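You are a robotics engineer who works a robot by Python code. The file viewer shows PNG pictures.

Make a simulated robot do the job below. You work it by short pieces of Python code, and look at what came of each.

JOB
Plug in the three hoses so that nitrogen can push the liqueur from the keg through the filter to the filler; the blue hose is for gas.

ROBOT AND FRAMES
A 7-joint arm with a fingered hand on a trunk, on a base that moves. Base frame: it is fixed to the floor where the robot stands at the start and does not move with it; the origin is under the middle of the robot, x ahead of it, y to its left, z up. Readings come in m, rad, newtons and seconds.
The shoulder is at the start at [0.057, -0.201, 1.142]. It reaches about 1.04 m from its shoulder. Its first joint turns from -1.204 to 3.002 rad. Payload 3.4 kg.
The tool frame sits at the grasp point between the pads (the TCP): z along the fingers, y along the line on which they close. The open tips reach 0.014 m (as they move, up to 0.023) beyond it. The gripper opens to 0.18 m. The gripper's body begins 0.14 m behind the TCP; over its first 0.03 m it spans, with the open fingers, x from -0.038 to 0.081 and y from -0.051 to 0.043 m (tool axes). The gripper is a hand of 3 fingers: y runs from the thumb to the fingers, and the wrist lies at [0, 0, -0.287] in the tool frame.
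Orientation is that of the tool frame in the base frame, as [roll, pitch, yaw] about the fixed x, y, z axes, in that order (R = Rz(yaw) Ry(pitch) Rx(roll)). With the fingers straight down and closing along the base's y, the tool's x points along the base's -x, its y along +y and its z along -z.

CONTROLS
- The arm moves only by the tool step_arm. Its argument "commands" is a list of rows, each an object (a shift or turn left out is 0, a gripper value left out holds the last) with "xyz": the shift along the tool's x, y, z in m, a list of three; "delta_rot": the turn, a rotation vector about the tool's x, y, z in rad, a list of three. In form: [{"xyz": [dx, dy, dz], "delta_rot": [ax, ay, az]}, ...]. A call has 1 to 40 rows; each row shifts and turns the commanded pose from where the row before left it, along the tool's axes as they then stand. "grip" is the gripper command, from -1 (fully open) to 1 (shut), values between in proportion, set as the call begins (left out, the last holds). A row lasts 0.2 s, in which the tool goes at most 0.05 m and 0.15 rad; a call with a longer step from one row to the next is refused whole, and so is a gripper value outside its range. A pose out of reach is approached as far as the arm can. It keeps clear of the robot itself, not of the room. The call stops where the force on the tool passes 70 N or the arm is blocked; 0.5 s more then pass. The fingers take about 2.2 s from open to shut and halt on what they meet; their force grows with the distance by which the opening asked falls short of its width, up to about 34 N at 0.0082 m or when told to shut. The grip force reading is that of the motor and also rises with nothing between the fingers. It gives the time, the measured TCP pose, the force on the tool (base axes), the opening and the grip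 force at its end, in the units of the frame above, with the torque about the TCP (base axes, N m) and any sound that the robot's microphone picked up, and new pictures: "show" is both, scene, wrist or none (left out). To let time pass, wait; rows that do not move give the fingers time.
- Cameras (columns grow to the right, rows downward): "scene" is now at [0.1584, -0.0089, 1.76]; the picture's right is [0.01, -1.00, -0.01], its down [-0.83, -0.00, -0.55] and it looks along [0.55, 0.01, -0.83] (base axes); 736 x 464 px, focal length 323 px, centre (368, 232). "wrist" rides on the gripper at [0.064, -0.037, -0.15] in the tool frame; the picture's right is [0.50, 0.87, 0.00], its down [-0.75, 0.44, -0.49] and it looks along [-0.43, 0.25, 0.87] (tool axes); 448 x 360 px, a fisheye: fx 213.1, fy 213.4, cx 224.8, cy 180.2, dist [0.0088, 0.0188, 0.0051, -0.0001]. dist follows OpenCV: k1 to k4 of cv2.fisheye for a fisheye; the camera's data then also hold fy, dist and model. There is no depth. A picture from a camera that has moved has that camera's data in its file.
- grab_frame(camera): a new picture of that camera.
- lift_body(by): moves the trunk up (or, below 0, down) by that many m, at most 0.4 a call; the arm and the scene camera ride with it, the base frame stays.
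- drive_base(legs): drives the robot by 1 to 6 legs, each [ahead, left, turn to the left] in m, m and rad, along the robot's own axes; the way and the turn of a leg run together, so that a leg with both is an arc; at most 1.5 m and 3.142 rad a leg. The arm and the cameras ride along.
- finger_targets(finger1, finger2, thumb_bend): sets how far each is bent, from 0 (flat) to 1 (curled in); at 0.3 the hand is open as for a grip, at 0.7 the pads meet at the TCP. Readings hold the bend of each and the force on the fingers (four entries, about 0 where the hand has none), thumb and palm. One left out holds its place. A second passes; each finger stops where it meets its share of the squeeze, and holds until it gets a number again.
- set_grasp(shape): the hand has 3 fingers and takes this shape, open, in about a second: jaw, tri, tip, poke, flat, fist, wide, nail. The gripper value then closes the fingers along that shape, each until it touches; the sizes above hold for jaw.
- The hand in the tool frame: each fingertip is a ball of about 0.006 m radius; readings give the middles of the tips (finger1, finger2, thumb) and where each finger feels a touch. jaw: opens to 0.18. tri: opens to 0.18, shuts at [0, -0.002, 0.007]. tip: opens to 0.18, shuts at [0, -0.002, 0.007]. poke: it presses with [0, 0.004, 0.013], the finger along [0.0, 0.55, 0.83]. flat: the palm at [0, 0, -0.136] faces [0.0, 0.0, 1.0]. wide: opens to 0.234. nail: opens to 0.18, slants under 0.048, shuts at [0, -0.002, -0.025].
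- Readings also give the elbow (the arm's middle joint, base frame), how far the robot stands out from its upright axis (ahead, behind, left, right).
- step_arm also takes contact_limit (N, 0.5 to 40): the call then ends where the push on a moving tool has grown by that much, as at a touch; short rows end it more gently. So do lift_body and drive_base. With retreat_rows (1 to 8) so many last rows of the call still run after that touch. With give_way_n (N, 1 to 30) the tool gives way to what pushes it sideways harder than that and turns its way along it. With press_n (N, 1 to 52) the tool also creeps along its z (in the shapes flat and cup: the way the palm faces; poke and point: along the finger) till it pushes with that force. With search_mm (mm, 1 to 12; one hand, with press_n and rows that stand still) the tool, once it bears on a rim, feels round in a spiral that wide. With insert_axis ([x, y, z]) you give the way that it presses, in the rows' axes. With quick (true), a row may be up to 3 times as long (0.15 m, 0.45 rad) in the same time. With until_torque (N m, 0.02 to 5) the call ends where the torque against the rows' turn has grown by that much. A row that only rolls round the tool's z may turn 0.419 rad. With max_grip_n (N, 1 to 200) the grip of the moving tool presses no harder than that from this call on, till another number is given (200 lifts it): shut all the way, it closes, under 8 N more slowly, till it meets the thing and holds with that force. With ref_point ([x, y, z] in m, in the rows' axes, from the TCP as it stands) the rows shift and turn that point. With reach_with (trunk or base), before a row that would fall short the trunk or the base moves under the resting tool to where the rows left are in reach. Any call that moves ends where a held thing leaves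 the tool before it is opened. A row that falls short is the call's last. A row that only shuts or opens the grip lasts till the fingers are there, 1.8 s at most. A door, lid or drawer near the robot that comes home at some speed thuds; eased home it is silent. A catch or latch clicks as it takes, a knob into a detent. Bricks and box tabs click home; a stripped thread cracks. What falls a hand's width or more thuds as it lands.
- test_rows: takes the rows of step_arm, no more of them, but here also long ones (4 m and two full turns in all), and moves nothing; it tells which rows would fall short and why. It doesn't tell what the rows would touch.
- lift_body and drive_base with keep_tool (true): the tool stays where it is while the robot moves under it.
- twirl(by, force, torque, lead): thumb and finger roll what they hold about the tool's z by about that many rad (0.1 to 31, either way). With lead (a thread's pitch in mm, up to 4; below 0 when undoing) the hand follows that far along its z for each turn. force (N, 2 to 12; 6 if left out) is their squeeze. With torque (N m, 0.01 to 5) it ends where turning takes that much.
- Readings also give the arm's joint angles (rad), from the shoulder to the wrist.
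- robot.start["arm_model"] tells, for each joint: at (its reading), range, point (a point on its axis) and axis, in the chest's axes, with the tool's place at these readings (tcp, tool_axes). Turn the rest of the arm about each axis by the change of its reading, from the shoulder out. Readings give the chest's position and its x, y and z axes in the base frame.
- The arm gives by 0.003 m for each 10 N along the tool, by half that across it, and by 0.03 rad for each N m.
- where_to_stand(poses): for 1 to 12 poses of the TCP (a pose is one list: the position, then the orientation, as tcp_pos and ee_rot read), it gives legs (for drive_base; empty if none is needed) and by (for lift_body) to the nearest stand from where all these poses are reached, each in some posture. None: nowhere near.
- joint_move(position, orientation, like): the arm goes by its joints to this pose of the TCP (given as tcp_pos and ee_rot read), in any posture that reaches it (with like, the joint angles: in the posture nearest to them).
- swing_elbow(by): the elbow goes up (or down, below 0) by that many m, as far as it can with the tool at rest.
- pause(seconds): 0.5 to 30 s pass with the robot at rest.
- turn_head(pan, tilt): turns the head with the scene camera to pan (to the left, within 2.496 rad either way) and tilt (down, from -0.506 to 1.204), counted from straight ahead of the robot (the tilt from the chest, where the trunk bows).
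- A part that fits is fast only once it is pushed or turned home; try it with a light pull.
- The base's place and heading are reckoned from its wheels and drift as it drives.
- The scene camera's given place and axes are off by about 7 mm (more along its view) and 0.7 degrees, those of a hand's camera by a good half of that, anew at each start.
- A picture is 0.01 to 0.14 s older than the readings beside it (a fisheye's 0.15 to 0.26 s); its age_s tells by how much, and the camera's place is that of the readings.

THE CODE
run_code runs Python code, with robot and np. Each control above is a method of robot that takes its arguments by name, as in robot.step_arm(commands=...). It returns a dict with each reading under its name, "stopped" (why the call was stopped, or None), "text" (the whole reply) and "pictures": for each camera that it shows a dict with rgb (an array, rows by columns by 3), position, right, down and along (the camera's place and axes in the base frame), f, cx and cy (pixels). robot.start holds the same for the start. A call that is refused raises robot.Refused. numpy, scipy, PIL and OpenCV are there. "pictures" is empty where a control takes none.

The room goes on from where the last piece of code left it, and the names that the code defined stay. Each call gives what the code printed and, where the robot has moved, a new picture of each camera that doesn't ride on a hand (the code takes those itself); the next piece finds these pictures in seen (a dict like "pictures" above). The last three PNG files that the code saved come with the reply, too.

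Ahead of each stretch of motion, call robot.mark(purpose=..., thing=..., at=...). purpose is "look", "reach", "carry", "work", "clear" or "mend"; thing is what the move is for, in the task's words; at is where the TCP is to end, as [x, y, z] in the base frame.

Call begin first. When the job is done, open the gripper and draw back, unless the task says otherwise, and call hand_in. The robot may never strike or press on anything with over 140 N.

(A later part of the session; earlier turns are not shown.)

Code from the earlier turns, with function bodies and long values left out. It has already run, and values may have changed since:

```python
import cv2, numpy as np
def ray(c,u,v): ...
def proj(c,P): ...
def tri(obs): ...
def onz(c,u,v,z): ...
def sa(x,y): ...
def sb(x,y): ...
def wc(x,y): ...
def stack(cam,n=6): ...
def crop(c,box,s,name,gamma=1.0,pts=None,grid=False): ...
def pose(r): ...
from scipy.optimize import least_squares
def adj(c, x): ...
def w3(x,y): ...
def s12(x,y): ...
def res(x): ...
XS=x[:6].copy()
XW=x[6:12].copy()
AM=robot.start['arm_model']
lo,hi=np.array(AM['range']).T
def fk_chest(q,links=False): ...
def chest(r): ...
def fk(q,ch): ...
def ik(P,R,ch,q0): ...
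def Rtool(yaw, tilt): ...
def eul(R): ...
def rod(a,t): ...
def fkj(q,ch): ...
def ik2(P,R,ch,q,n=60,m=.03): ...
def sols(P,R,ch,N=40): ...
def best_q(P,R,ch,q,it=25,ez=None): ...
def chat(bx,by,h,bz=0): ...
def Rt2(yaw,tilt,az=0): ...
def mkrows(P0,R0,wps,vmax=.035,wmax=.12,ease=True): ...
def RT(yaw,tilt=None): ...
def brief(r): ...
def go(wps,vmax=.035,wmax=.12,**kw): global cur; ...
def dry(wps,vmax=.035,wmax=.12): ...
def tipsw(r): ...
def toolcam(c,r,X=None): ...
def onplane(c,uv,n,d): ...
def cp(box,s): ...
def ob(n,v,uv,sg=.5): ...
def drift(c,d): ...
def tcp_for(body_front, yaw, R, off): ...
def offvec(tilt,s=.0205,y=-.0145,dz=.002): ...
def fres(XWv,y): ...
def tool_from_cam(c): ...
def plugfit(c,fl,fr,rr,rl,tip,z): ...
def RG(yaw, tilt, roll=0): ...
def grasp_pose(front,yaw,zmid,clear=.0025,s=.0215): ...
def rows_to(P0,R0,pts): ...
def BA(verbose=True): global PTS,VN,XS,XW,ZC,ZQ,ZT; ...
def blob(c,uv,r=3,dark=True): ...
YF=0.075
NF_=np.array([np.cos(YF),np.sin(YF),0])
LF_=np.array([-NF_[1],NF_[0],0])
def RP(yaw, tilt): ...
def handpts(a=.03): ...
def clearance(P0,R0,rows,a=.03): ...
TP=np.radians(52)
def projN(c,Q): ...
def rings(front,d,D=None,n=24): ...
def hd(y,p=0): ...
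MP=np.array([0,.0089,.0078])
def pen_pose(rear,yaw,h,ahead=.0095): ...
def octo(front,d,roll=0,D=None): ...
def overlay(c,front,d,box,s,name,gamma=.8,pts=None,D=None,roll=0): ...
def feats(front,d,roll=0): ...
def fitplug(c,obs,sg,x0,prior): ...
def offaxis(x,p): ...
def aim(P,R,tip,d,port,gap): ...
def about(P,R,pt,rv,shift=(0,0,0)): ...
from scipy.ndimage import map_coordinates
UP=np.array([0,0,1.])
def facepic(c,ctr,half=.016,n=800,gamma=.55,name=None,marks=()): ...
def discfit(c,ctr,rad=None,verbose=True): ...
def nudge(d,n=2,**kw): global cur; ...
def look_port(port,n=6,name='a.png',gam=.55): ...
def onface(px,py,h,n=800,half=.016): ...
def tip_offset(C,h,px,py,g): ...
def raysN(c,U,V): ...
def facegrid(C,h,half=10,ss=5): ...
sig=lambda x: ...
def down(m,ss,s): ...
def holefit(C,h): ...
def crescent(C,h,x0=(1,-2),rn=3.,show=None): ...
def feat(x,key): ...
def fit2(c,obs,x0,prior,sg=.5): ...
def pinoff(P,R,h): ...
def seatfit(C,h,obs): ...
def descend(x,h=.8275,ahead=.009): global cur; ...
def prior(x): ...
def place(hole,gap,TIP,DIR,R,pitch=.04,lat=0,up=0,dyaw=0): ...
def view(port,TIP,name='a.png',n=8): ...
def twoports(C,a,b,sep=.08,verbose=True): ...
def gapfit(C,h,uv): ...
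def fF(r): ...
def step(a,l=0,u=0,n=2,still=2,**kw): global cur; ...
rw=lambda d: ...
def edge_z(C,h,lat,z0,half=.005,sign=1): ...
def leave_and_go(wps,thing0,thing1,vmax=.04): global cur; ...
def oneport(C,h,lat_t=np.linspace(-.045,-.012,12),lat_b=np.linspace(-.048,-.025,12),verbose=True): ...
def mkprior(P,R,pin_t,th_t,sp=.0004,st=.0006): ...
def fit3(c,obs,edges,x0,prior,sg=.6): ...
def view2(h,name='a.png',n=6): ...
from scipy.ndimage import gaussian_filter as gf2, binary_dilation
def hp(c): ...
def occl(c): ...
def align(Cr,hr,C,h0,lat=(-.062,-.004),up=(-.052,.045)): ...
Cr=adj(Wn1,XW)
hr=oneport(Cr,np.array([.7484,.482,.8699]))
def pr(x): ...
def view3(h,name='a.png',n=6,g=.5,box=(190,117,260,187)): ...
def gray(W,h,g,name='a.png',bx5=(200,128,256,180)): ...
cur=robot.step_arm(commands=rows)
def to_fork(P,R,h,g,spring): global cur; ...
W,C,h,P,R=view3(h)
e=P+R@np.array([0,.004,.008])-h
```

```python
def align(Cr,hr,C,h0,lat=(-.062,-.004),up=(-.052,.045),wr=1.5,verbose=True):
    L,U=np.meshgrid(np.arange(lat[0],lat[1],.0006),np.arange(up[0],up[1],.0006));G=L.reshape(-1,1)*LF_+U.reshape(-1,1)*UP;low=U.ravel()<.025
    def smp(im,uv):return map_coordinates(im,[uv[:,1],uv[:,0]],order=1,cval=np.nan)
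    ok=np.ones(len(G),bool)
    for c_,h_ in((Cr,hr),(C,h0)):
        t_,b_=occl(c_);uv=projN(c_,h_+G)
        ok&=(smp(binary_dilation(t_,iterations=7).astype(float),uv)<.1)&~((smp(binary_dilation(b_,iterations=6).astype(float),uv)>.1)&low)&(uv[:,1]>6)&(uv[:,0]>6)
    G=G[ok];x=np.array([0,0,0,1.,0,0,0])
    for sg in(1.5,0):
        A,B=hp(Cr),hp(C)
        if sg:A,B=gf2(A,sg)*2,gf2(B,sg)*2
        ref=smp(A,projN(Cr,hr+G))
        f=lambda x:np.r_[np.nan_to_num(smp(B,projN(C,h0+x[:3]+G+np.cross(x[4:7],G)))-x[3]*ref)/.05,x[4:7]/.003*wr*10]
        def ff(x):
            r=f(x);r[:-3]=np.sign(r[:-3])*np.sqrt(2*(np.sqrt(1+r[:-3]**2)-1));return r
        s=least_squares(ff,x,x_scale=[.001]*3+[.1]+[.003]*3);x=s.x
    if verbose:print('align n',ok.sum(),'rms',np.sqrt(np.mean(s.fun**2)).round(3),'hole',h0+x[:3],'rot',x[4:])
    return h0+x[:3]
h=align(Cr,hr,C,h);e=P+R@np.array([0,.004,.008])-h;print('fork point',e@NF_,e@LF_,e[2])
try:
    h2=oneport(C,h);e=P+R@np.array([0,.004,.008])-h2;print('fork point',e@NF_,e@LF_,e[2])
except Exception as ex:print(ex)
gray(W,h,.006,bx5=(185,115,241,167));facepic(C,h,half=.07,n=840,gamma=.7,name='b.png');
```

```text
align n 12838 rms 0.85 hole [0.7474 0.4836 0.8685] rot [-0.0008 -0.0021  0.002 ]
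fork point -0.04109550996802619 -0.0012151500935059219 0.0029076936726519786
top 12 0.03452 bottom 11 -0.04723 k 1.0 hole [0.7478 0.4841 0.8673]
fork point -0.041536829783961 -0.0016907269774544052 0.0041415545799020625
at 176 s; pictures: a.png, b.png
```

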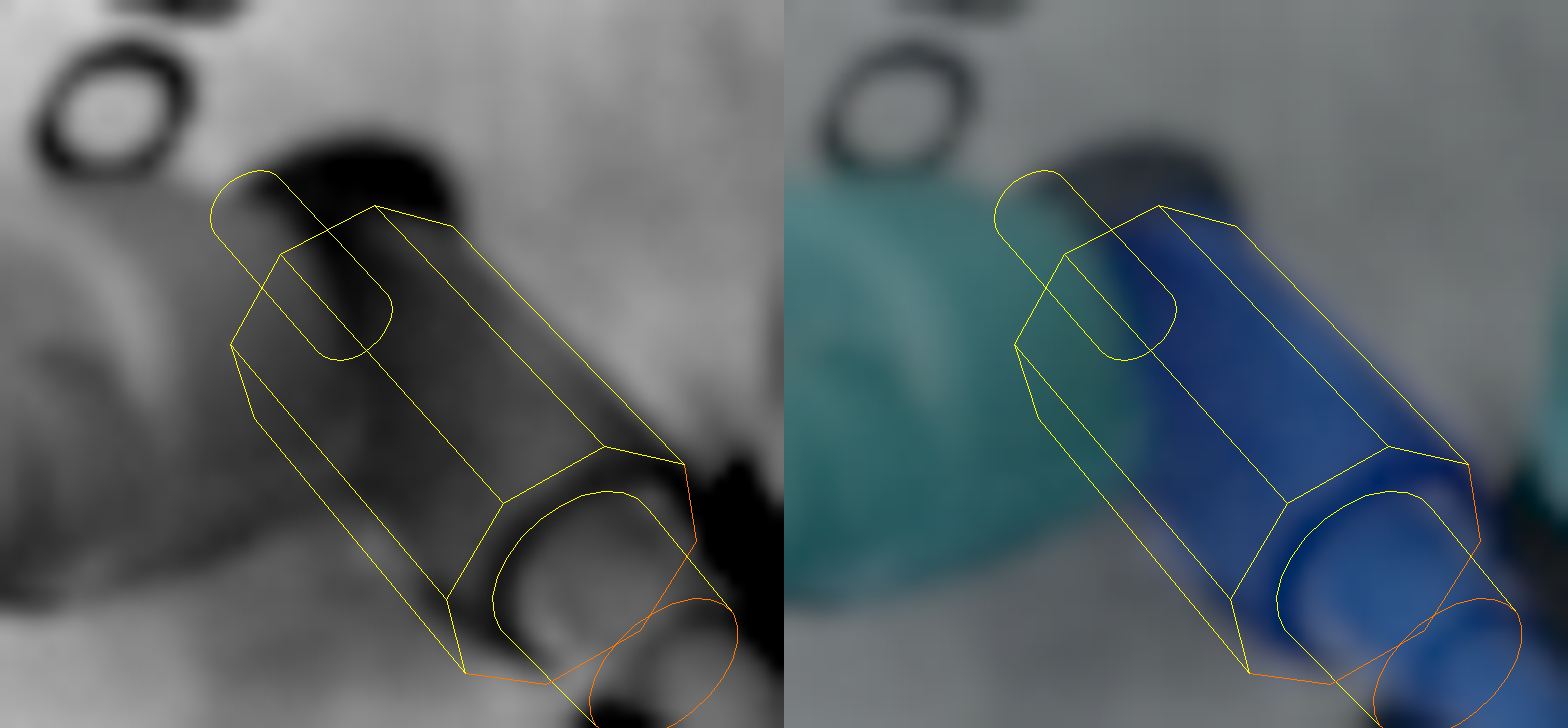

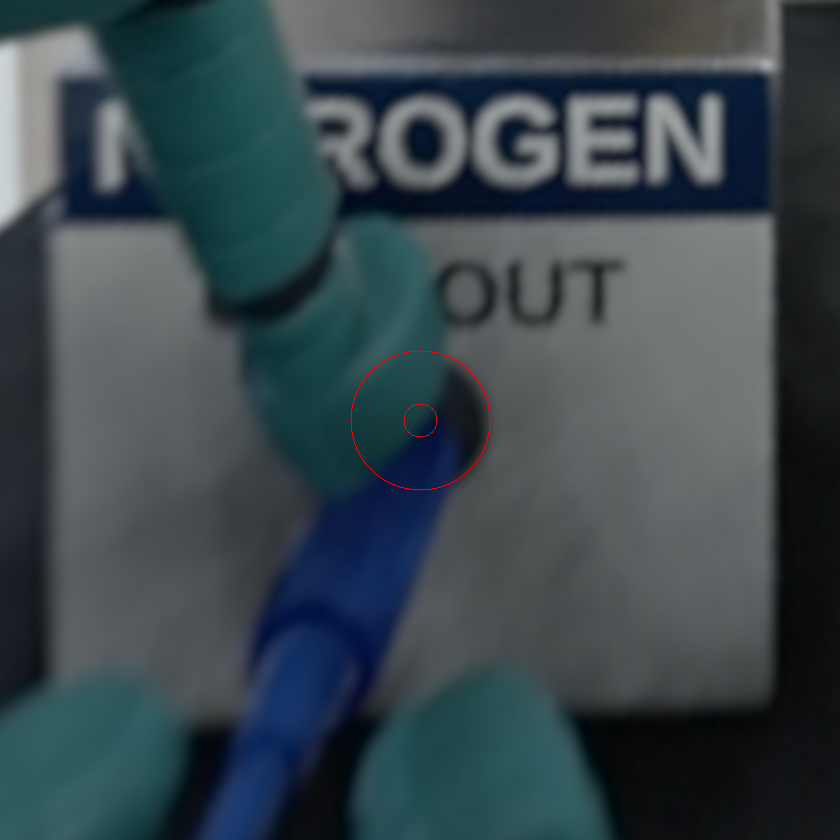

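```python
step(-.0025,.0013,-.0032,n=1,still=0)
cur=robot.finger_targets(finger1=.705,finger2=.705);print(fF(cur),cur['finger forces'],cur['fingertips'],cur.get('touch'))
W,C,h,P,R=view3(h);po=pinoff(P,R,h);print(po)
```

```text
None F [-0.2  -1.29  0.  ] fing [0.0, 0.0, 0.0, 0.0, 0.0, 0.1] heard None
[-0.96 -0.15  0.16] [0.0, 0.0, 0.1, 0.0, 0.0, 0.0] [[0.0093, 0.0034, 0.0083], [-0.0082, 0.0037, 0.008], [0.0005, -0.0204, 0.0067]] None
align n 13904 rms 0.709 hole [0.7494 0.4832 0.8689] rot [-0.0001 -0.0002  0.0001]
[-0.045   0.0003 -0.0014]
at 178 s; pictures: scene, a.png
```

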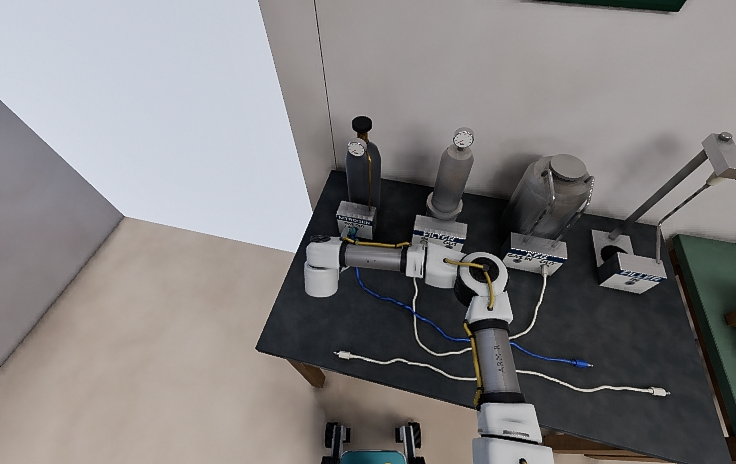

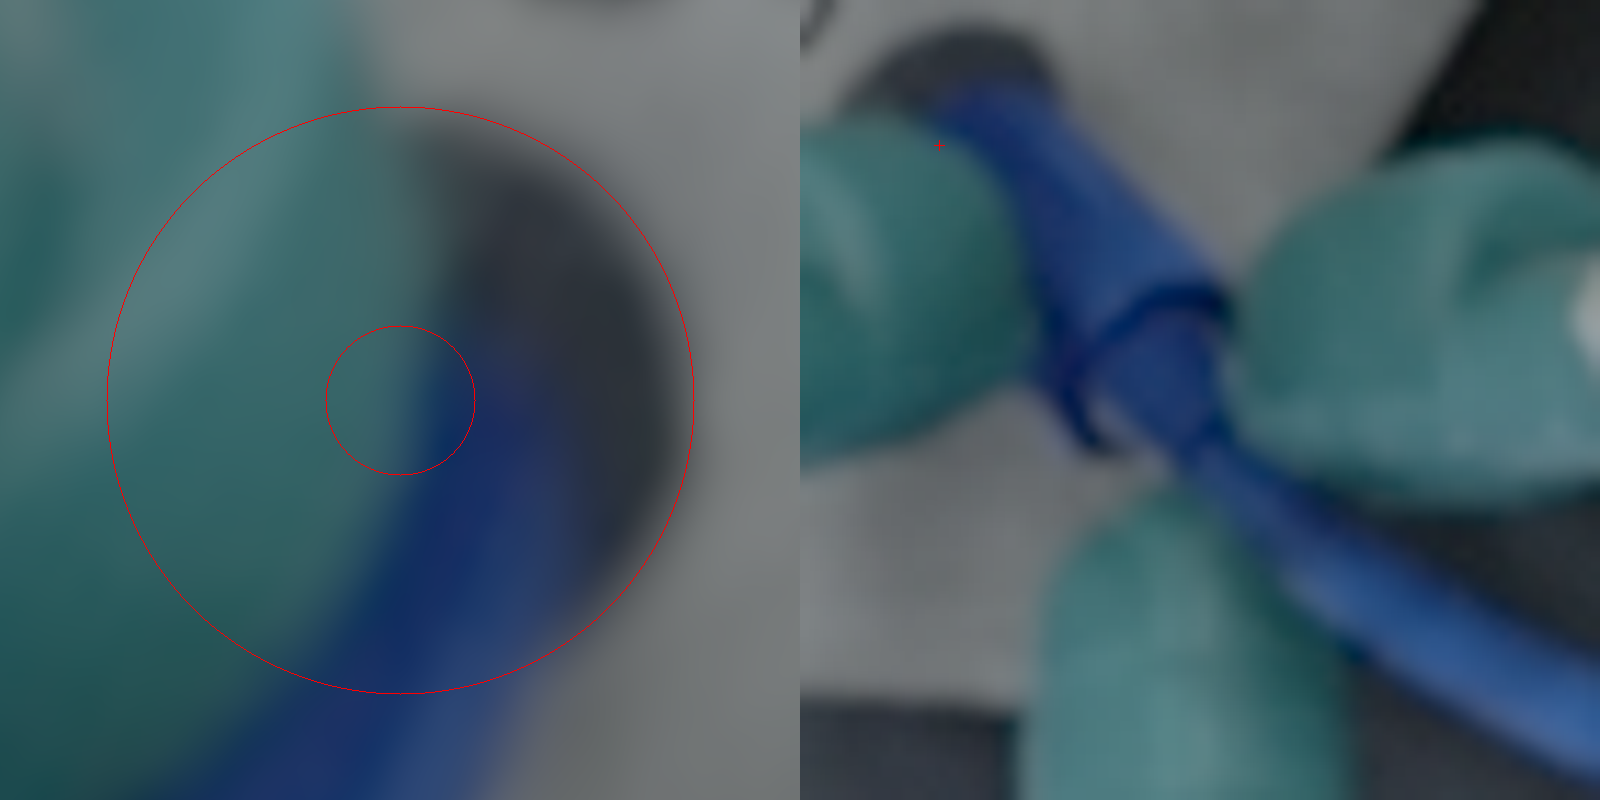

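```python
def press_home(po,total=None):
    global cur
    Rc=pose(cur)[1];rw=lambda d:{'xyz':[float(v) for v in Rc.T@d]}
    total=total or -po[0]-.028
    rows=[rw(NF_*total/6+UP*(-po[2])-LF_*po[1])]+[rw(NF_*total/6+UP*.0002)]*5
    cur=robot.step_arm(commands=rows,contact_limit=18);print(cur['stopped'],fF(cur),cur['finger forces'],cur['fingertips'],'heard',cur.get('heard'))
press_home(po)
W,C,h,P,R=view3(h);print(pinoff(P,R,h));gray(W,h,0,'b.png',bx5=(190,117,246,169))
```

```text
None [-12.88  -0.64  -0.5 ] [8.0, 7.7, 0.0, 0.0, 0.0, 0.0] [[0.0085, 0.0031, 0.0075], [-0.0062, 0.003, 0.0088], [0.0005, -0.0204, 0.0067]] heard snap
align n 13074 rms 0.766 hole [0.7489 0.482  0.8681] rot [0.0007 0.0003 0.0001]
[-0.0345  0.0003  0.0008]
at 179 s; pictures: scene, a.png, b.png
```

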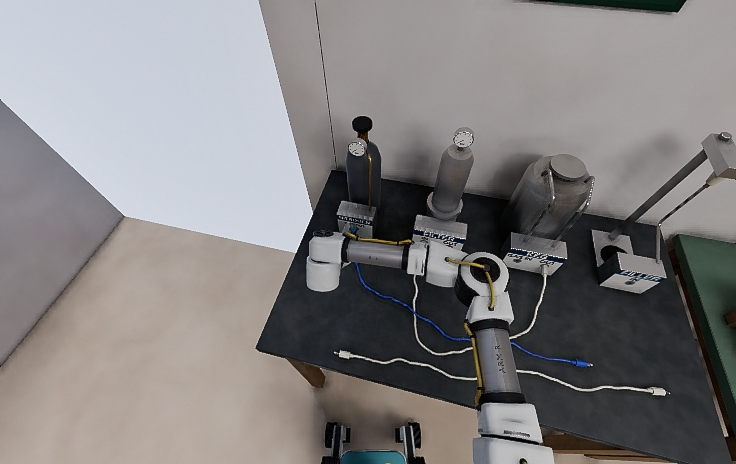

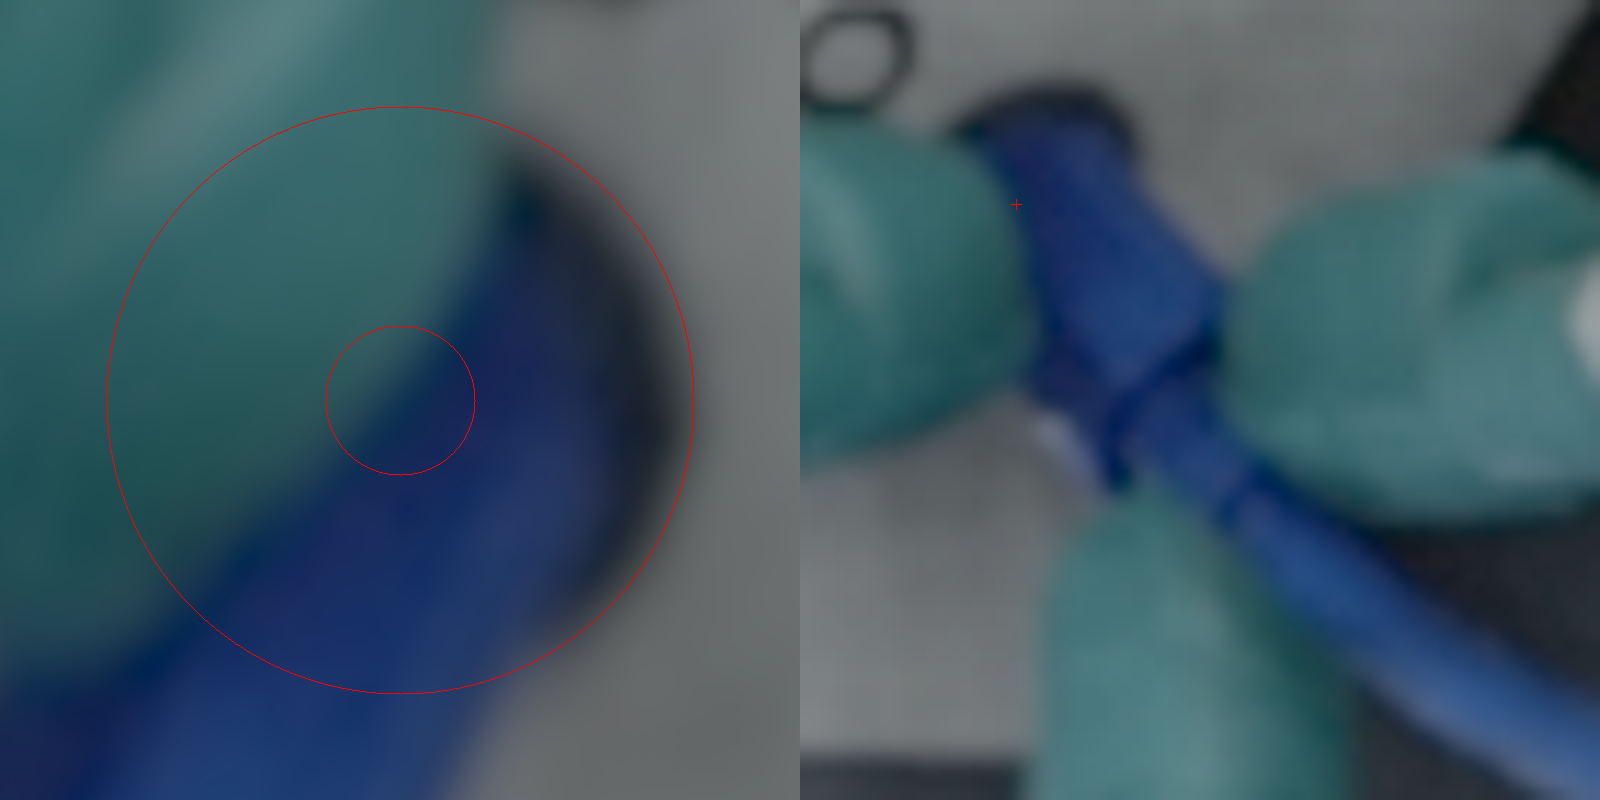

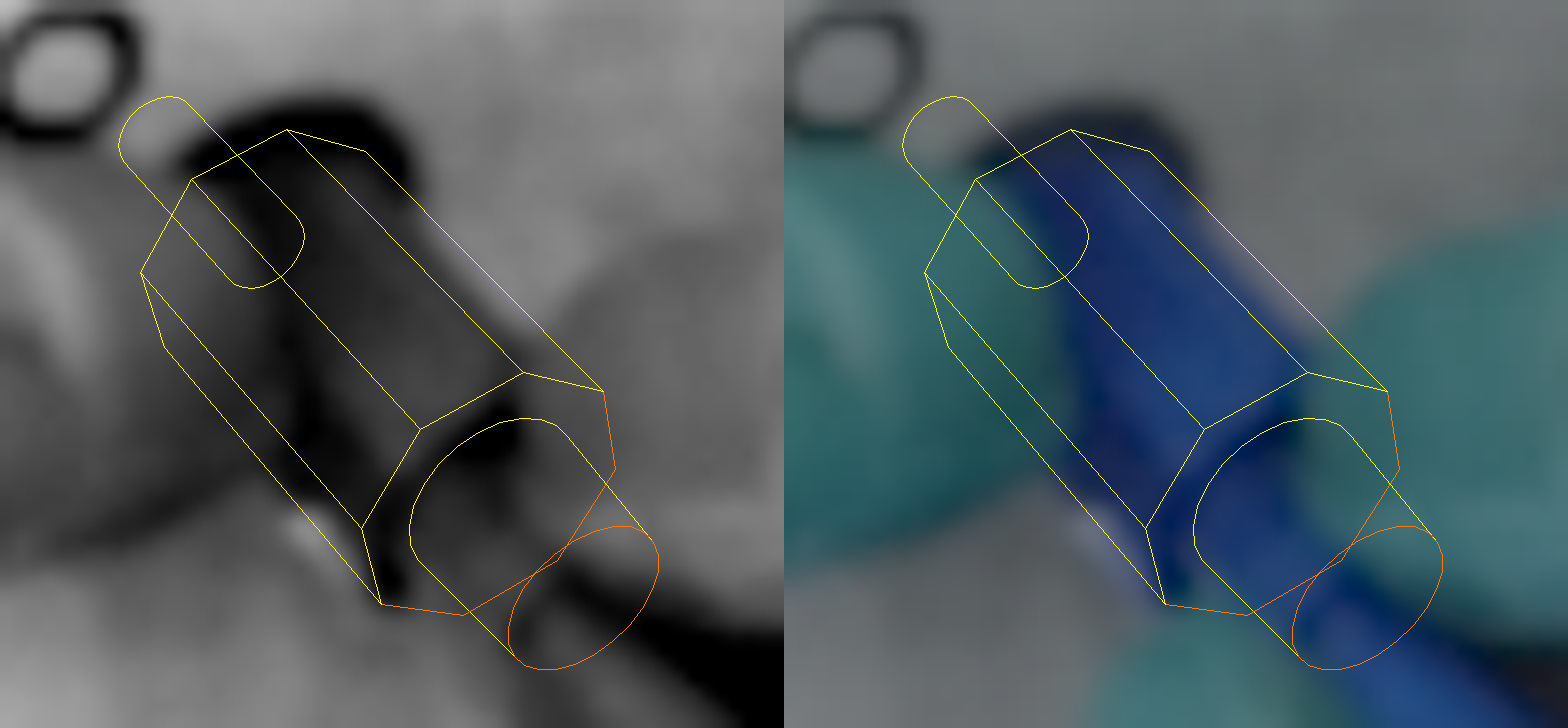

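```python
def pull_check(thing,b1=.006,b2=.005):
    global cur
    P0,R0=pose(cur)
    robot.mark(purpose='work',thing='light pull on the plug in '+thing,at=[float(a) for a in P0-NF_*.007])
    step(-b1,0,0,n=1,still=0)
    cur=robot.finger_targets(finger1=.715,finger2=.715);print(fF(cur),cur['finger forces'],cur['fingertips'],cur.get('heard'))
    step(-b2,0,0,n=2,still=2);print(cur['fingertips'])
pull_check('nitrogen GAS OUT')
W,C,h,P,R=view3(h);print(pinoff(P,R,h));gray(W,h,0,'a.png',bx5=(190,117,246,169))
S=stack('scene',8);CS=adj(S,XS);crop(S,(540,330,690,410),7,'b.png',.8);
```

```text
None F [-5.22 -0.11  0.6 ] fing [6.2, 6.8, 0.0, 0.1, 0.2, 0.0] heard None
[ 0.85 -0.22 -0.28] [2.7, 2.6, 0.0, 0.1, 0.1, 0.1] [[0.0079, 0.005, 0.0079], [-0.0076, 0.0036, 0.0085], [0.0005, -0.0204, 0.0067]] None
None F [ 1.8   0.13 -4.41] fing [7.9, 7.0, 0.0, 0.0, 0.0, 0.1] heard None
[[0.0084, 0.0015, 0.0081], [-0.0056, -0.0011, 0.0084], [0.0005, -0.0204, 0.0067]]
align n 12720 rms 0.748 hole [0.7496 0.4816 0.8703] rot [ 0.     -0.0013  0.0004]
[-0.036  -0.0004  0.003 ]
at 183 s; pictures: scene, a.png, b.png
```

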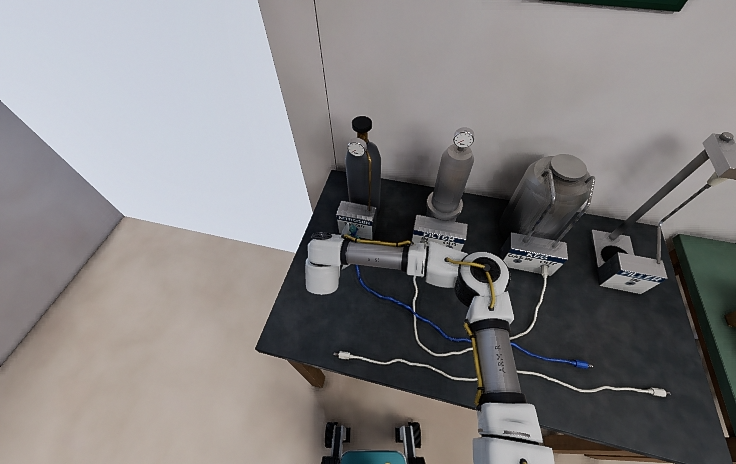

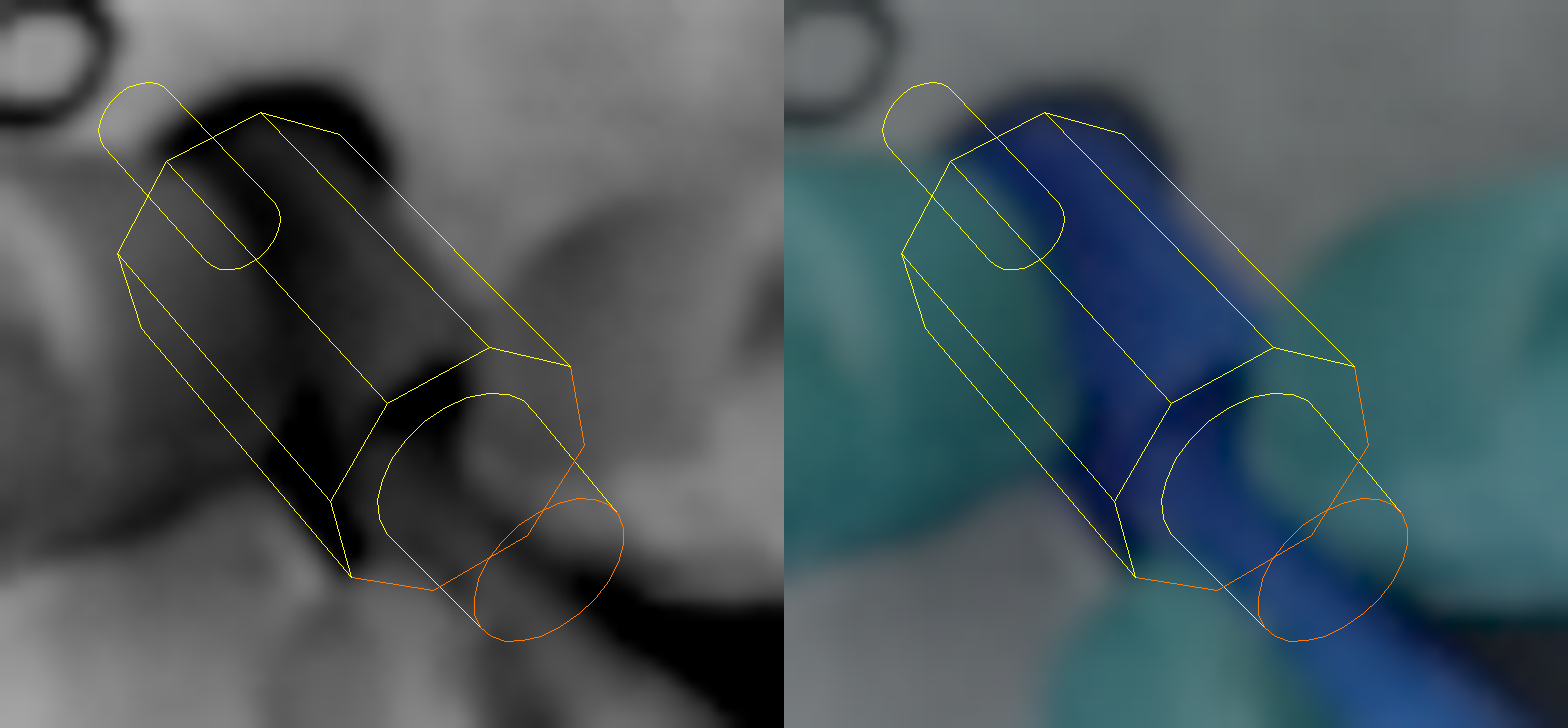

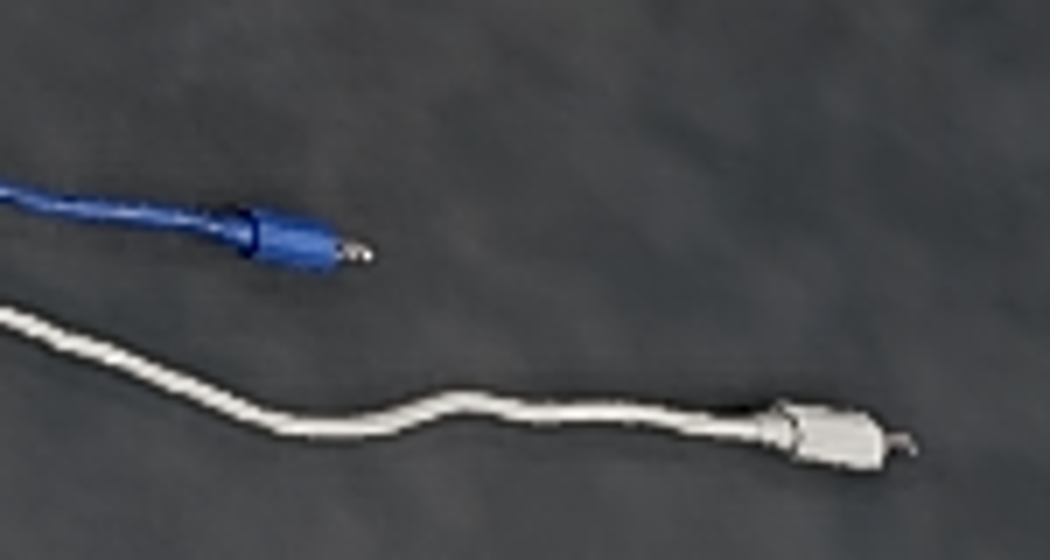

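```python
step(-.0025,0,-.003,n=1,still=2);print(cur['fingertips'])
W,C,h,P,R=view3(h);gray(W,h,0,'a.png',bx5=(190,117,246,169))
k7=cp((540,330,690,410),7)
fa=onz(CS,*k7(338,250),.829);ra=onz(CS,*k7(252,232),.829);ta=onz(CS,*k7(378,256),.829);hz=onz(CS,*k7(200,220),.826)
print(fa,ra,ta,np.arctan2(*(fa-ra)[1::-1]),np.arctan2(*(ta-ra)[1::-1]),np.arctan2(*(ta-hz)[1::-1]),np.linalg.norm(fa-ra))
cA=.5*(fa+ra);yA=np.arctan2(*(ta-ra)[1::-1]);rearA=cA-.014*hd(yA)
Pg,Rg=pen_pose(rearA,yA,.8275,.008);P0,R0=pose(cur)
Ph=Pg+[0,0,.032]-.014*hd(yA)
wps=[(P0-NF_*.03+[0,0,.03],R0),(np.array([.63,.25,.94]),RP(-.1,TP)),(np.array([.6,-.03,.94]),RP(-.7,TP)),(Ph,Rg)]
dry(wps,vmax=.045,wmax=.12)
q=np.array(cur['joint angles']);ch=chest(cur)
for P_,R_ in wps:
    q,e,pts=ik2(P_,R_,ch,q);print(q,round(e,4),pts[3])
```

```text
None F [ 3.97 -0.54 -0.22] fing [7.4, 6.4, 0.0, 0.0, 0.4, 0.0] heard None
[[0.0081, -0.001, 0.0073], [-0.007, -0.0012, 0.0078], [-0.0005, -0.0207, 0.0083]]
align n 13593 rms 0.728 hole [0.7482 0.4822 0.8675] rot [-0.     -0.0008  0.0004]
[ 0.5422 -0.2499  0.829 ] [ 0.5391 -0.2191  0.829 ] [ 0.5445 -0.2642  0.829 ] -1.4698051554600624 -1.4500265060651827 -1.4777923984214283 0.03098535671627131
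20 every row is in reach
fingertips at the last pose, as now bent (base frame): [[0.529, -0.222, 0.871], [0.544, -0.221, 0.872], [0.538, -0.233, 0.887]]
[ 1.7361  0.1561 -1.6309  1.6313 -2.4416  1.6407  1.7075] 0.0 [0.5312 0.1177 1.153 ]
[ 1.8264  0.6101 -1.6272  2.208  -2.3249  1.8725  1.8883] 0.0 [ 0.5307 -0.0567  1.1819]
[ 2.1045  1.1044 -1.9582  2.3844 -2.1962  1.9771  2.1426] 0.001 [ 0.4359 -0.2299  1.2094]
[ 2.3453  1.2953 -2.4865  2.1278 -2.1066  1.9771  2.492 ] 0.0034 [ 0.3756 -0.2856  1.1959]
at 184 s; pictures: scene, a.png
```

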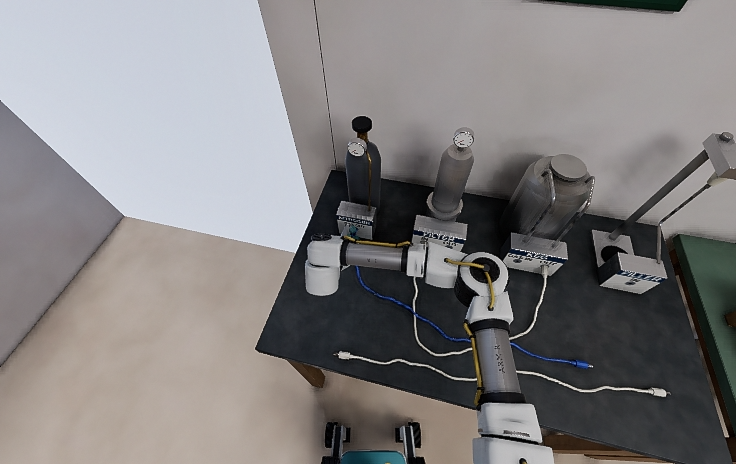

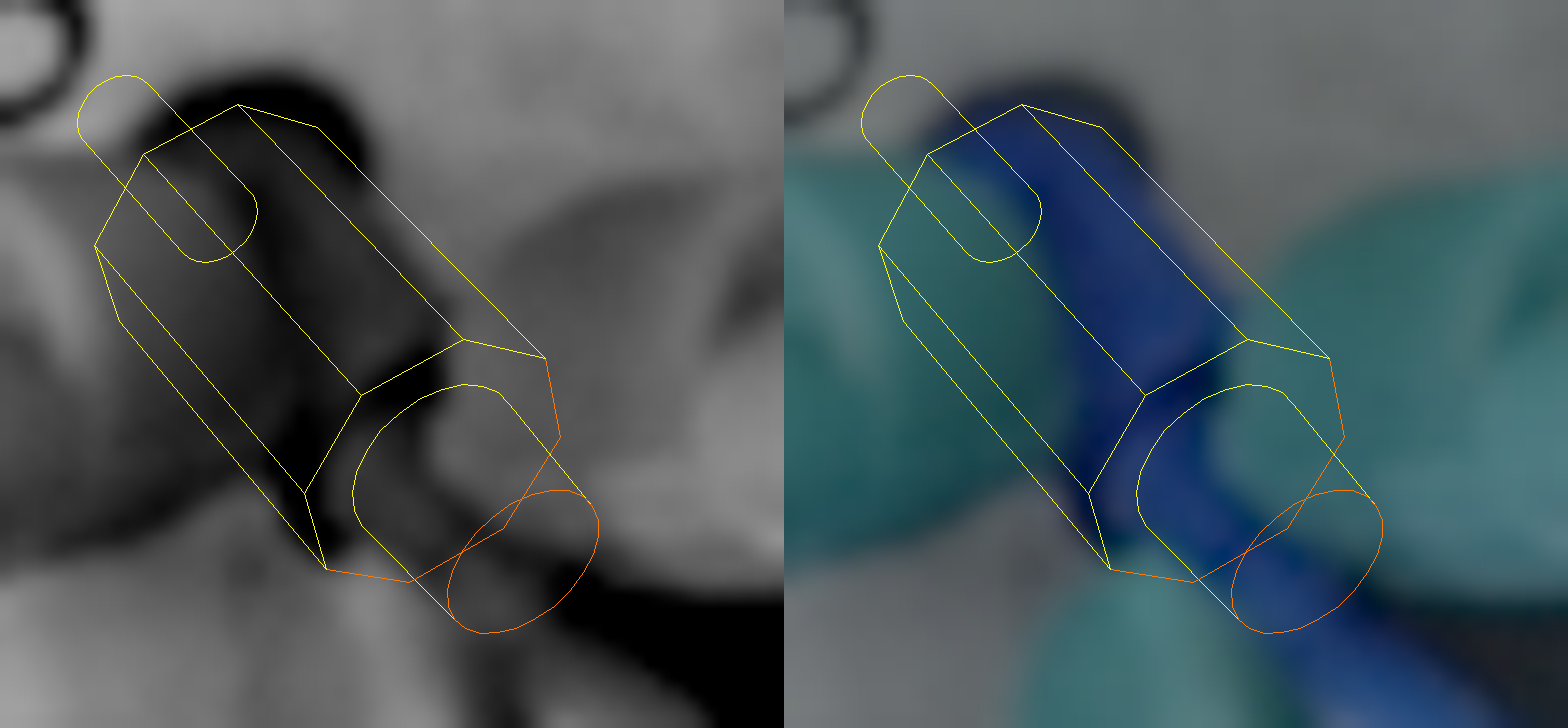

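```python
Rk=RP(YF,TP);Pk=PTS['P_kin']+NF_*.002-Rk@np.array([0,-.02,.036])
full=wps+[(Pg,Rg),(Pg+[0,0,.045],Rg),(np.array([.63,-.12,.89]),RP(-.6,TP)),(Pk-NF_*.04,Rk),(Pk+NF_*.018,Rk)]
P0,R0=pose(cur);rows=mkrows(P0,R0,full,.048,.14);print(len(rows));print(robot.test_rows(commands=rows[:40])['text'])
rng=np.random.default_rng(0);sols=[]
for i in range(40):
    q,e,pts=ik2(Pg,Rg,ch,rng.uniform(lo,hi),120)
    if e<5e-4:
        q,e,pts=best_q(Pg,Rg,ch,q);m=np.minimum(q-lo,hi-q).min()
        if e<5e-4 and not any(np.abs(q-s[1]).max()<.25 for s in sols):sols.append((m,q,pts[3]))
for s in sorted(sols,key=lambda s:-s[0]):print(round(s[0],2),s[1].round(2),s[2].round(2))
```

```text
32
every row is in reach
fingertips at the last pose, as now bent (base frame): [[0.769, -0.046, 0.874], [0.768, -0.031, 0.875], [0.78, -0.037, 0.89]]
0.33 [-0.62  2.12  0.21  2.08 -1.97  1.64  2.67] [ 0.41 -0.23  1.27]
0.25 [ 0.4  -0.15  0.45  2.08 -1.14 -1.7  -2.34] [0.27 0.11 0.78]
0.13 [ 2.19 -0.27  2.37  2.12 -0.81  0.17  2.34] [0.46 0.21 1.3 ]
0.1 [ 2.2  -0.3   2.34  2.38  0.66 -0.14  0.88] [0.45 0.22 1.3 ]
0.09 [ 0.34 -0.1   0.59  2.42  2.1   1.79  0.49] [0.25 0.08 0.77]
0.07 [ 2.25  1.32 -2.46  2.1  -2.17  1.93  2.49] [ 0.37 -0.29  1.18]
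at 184 s; pictures: scene
```

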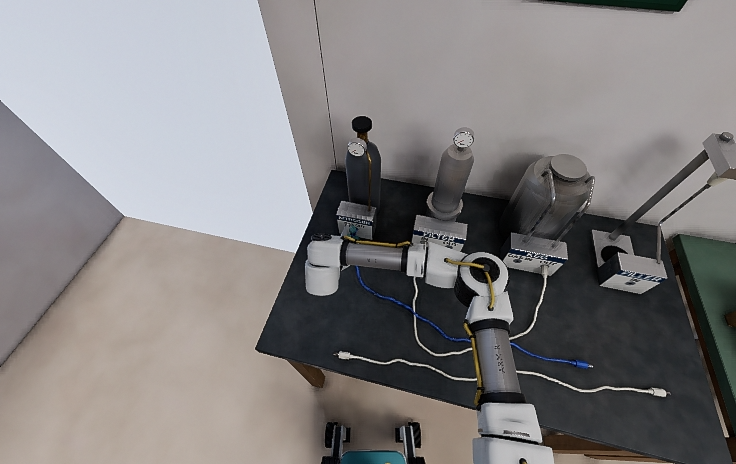

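```python
leave_and_go(wps,'blue hose plug in nitrogen GAS OUT','right plug of the blue hose',vmax=.045)
W=stack('wrist',8);C=adj(W,XW);box=(200,115,290,205);crop(W,box,10,'a.png',.6);print(Ph)
```

```text
clear None [0.6, -0.4, -0.2] None
stopped None
t 190.6
tcp_pos [0.538, -0.2135, 0.877]
ee_rot [-2.231, -0.001, -3.02]
force [-0.5, 0.0, 0.4]
torque [0.02, 0.03, 0.0]
finger_gap 0.0291
gripper_force 0.0
bend [0.64, 0.64, 0.64]
finger forces [0.0, 0.0, 0.1, 0.0, 0.0, 0.1]
fingertips [[0.0181, 0.0115, 0.0072], [-0.0181, 0.0098, 0.0074], [-0.0001, -0.0202, 0.0069]]
joint angles [2.295, 1.278, -2.419, 2.133, -2.093, 2.021, 2.505]
elbow [0.3785, -0.2876, 1.1991]
joints allow a turn about the tool's z of [0.524, -5.411]
[ 0.5381 -0.214   0.8713]
at 191 s; pictures: scene, b.png, a.png
```

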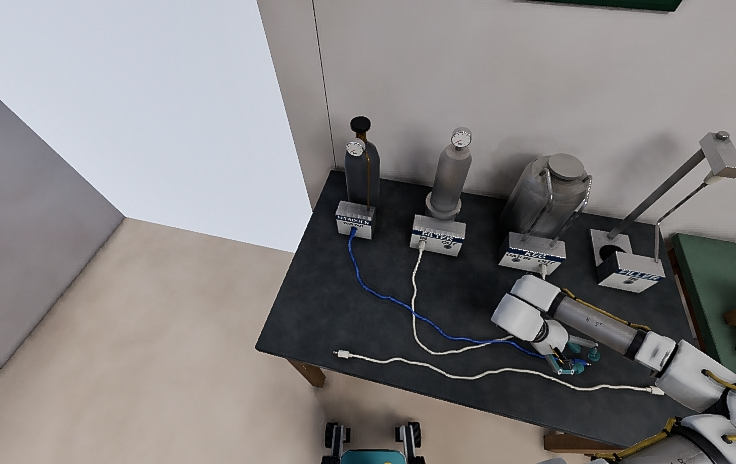

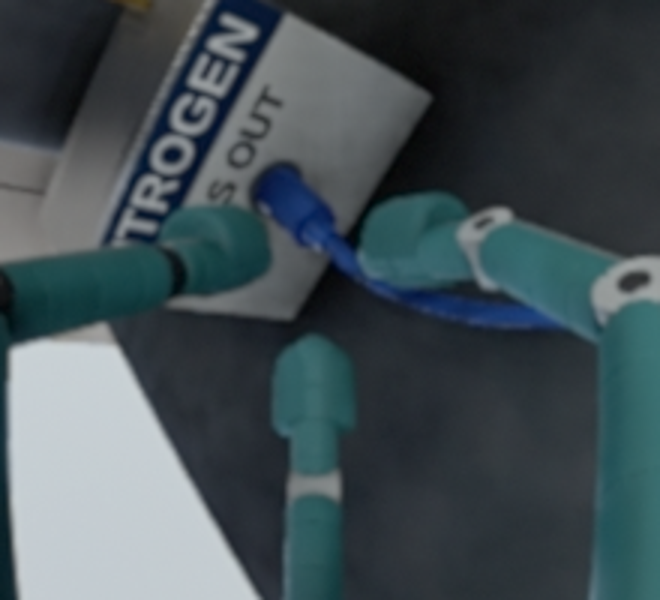

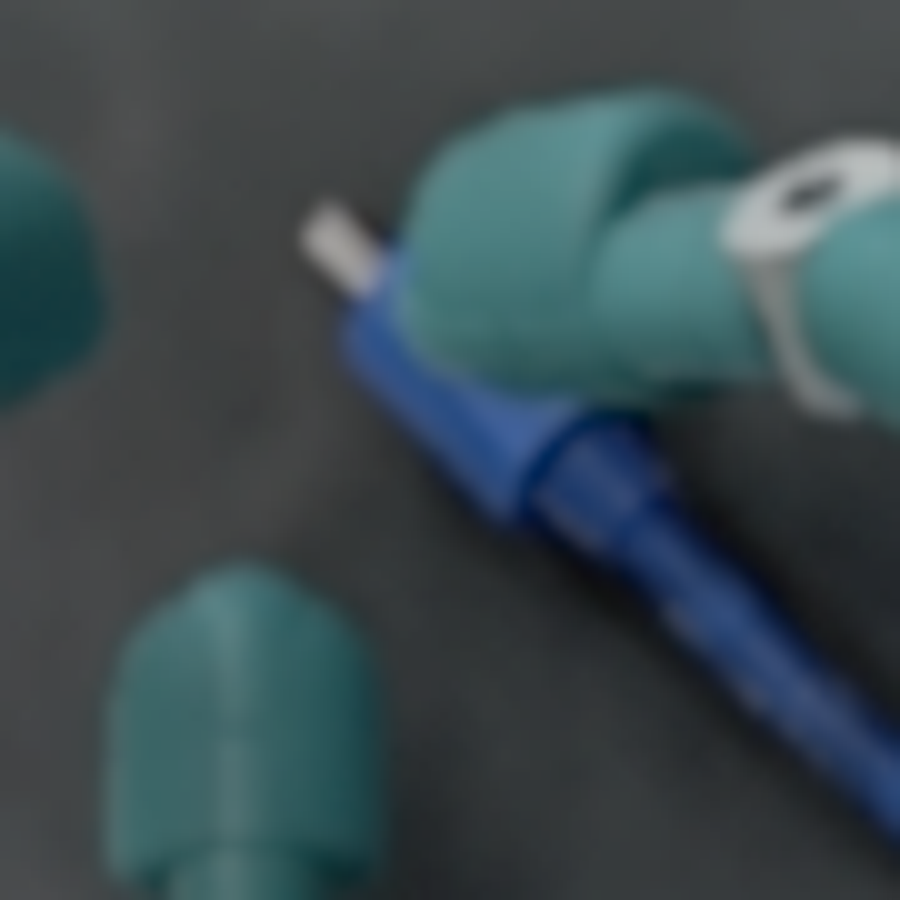

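```python
kk=cp(box,10)
obs={'tip':kk(328,230),'rear':kk(582,468),'rel':kk(645,530)}
x=fit2(C,obs,np.r_[cA+.014*hd(yA),yA,0,0],lambda x:[(x[2]-.8282)/.0003,x[4]/.01,x[5]/.01])
overlay(C,x[:3],hd(x[3],x[4]),np.array(box),10,'a.png',.6);print(feat(x,'rear'),rearA)
Pg,Rg=pen_pose(feat(x,'rear'),x[3],.8275,.0085);dry([(Pg+[0,0,.014],Rg),(Pg,Rg)],vmax=.005,wmax=.05)
print([ (j['range']) for j in AM['joints']] if 'joints' in AM else AM.keys())
```

```text
plug [ 0.5415 -0.2471  0.8282 -1.4251  0.0012  0.    ] sd [0.0136 0.0093 0.01  ] res [ 0.3  0.1 -0.4 -0.2  0.2  0.1  0.   0.1  0. ]
[ 0.5374 -0.2194  0.8282] [ 0.5389 -0.2206  0.829 ]
10 every row is in reach
fingertips at the last pose, as now bent (base frame): [[0.521, -0.23, 0.825], [0.557, -0.225, 0.826], [0.542, -0.246, 0.85]]
dict_keys(['at', 'range', 'point', 'axis', 'slides', 'tcp', 'tool_axes'])
at 191 s; pictures: scene, a.png
```

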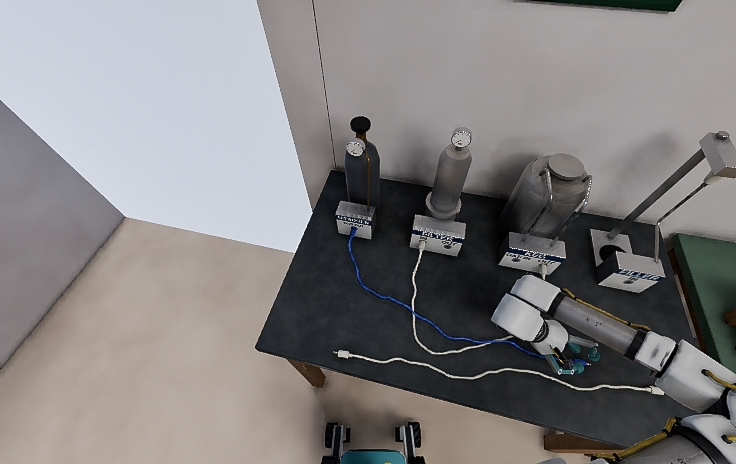

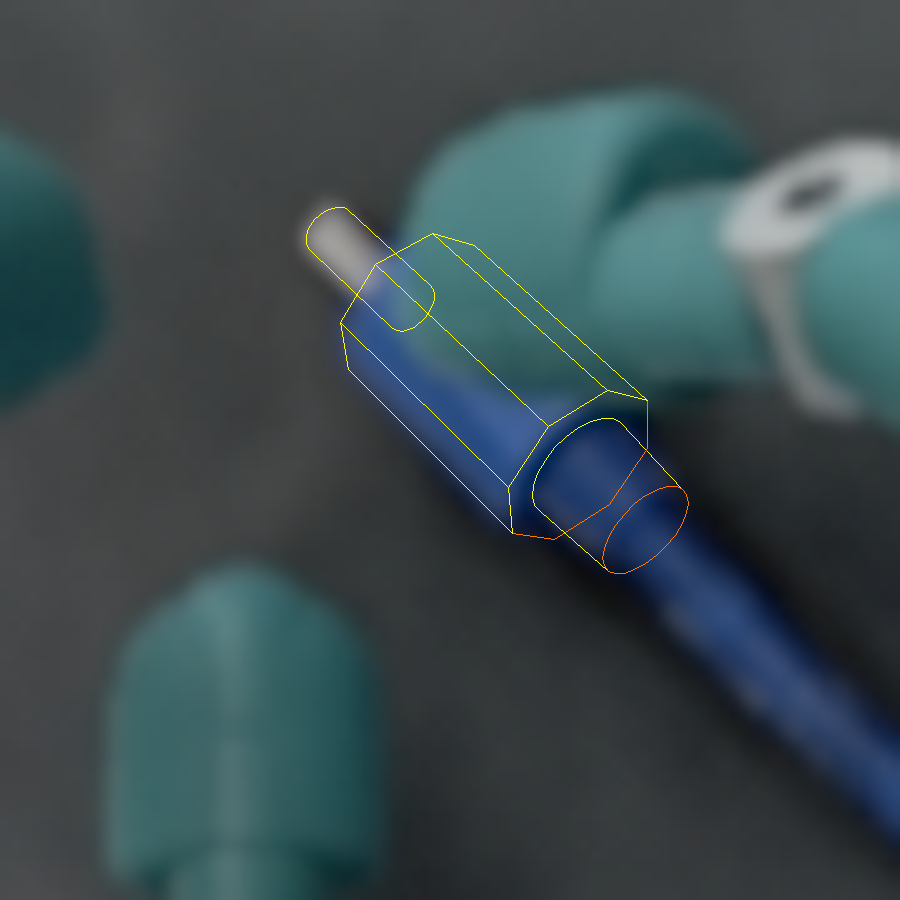

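```python
robot.mark(purpose='reach',thing='right plug of the blue hose',at=[float(a) for a in Pg])
descend(x,.8282,.0085);brief(cur);print(Pg,tipsw(cur))
W=stack('wrist',6);C=adj(W,XW);box=(180,108,270,198)
P,R=tool_from_cam(W)
def expect(C,ahead=.0085,name='a.png'):
    P,R=tool_from_cam(C0);fw=R@np.array([0,-np.cos(TP),np.sin(TP)]);up=R@np.array([0,-np.sin(TP),-np.cos(TP)])
    rear=P+R@MP-ahead*fw+.0007*up;overlay(C,rear+.028*fw,fw,np.array(box),10,name,.6)
C0=W;expect(C)
```

```text
stopped None
t 193.3
tcp_pos [0.5391, -0.2284, 0.8393]
ee_rot [-2.232, -0.008, -2.997]
force [-0.8, 0.1, 1.6]
torque [0.0, -0.01, 0.05]
finger_gap 0.0285
gripper_force 0.1
bend [0.64, 0.64, 0.64]
finger forces [0.9, 0.3, 0.1, 0.1, 0.0, 0.0]
fingertips [[0.0182, 0.0105, 0.0066], [-0.0181, 0.0098, 0.0074], [-0.0001, -0.0202, 0.0069]]
joint angles [2.231, 1.311, -2.438, 2.128, -2.176, 1.96, 2.496]
elbow [0.3727, -0.2906, 1.1803]
touch [[0.0159, 0.0127, 0.0147], [-0.0167, 0.0132, 0.0139], None]
joints allow a turn about the tool's z of [0.524, -5.411]
[ 0.5385 -0.2272  0.8393] [array([ 0.5208, -0.2298,  0.8271]), array([ 0.5569, -0.2256,  0.8269]), array([ 0.5419, -0.246 ,  0.851 ])]
at 193 s; pictures: scene, a.png
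```

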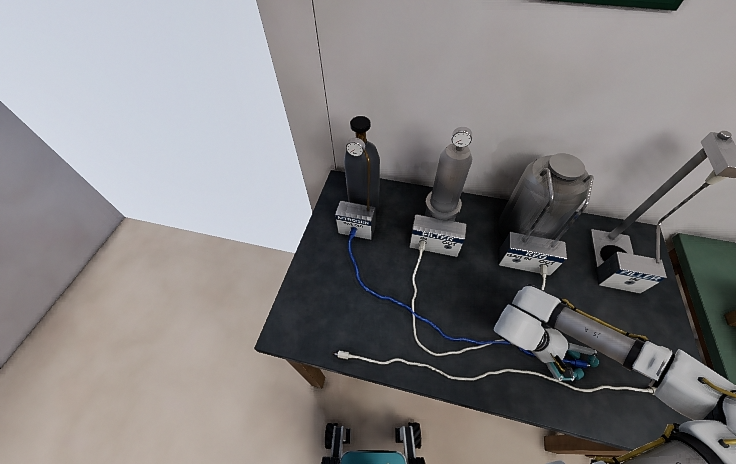

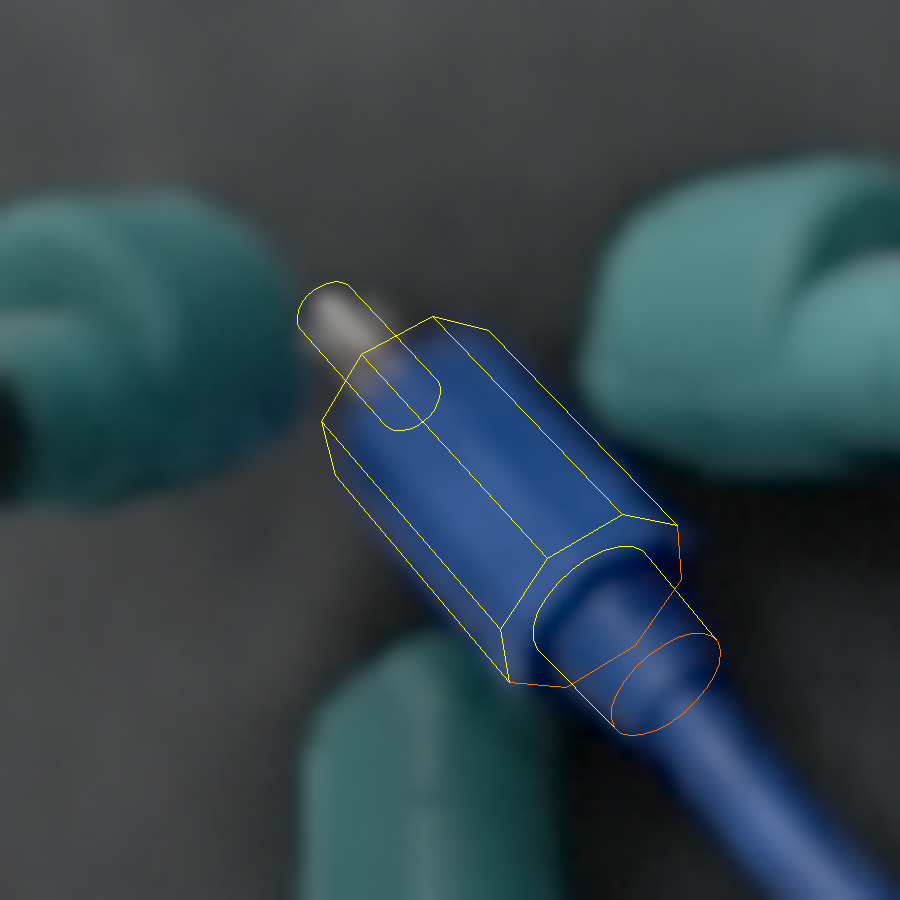

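```python
cur=robot.finger_targets(thumb_bend=.665);print(cur['fingertips'],cur['finger forces'])
cur=robot.finger_targets(finger1=.72,finger2=.72);brief(cur);print(cur.get('touch'))
W=stack('wrist',6);C=adj(W,XW);crop(W,box,10,'a.png',.55);
```

```text
[[0.0182, 0.0105, 0.0066], [-0.0181, 0.0098, 0.0074], [-0.0007, -0.015, 0.0063]] [0.7, 0.7, 0.1, 0.0, 0.0, 0.0]
stopped None
t 195.5
tcp_pos [0.539, -0.2287, 0.8389]
ee_rot [-2.232, -0.008, -2.997]
force [-0.2, 0.6, -0.2]
torque [-0.01, 0.03, -0.03]
finger_gap 0.0079
gripper_force 5.9
bend [0.67, 0.67, 0.66]
finger forces [6.1, 6.1, 0.0, 0.0, 0.1, 0.1]
fingertips [[0.0132, 0.0041, 0.0081], [-0.0138, 0.0049, 0.008], [-0.0007, -0.015, 0.0063]]
joint angles [2.231, 1.312, -2.438, 2.128, -2.176, 1.958, 2.496]
elbow [0.3727, -0.2906, 1.1803]
mean force [0.26, 0.03, 0.34]
touch [[0.0085, 0.0042, 0.007], [-0.009, 0.005, 0.0083], None]
[[0.0085, 0.0042, 0.007], [-0.009, 0.005, 0.0083], None]
at 195 s; pictures: scene, a.png
```

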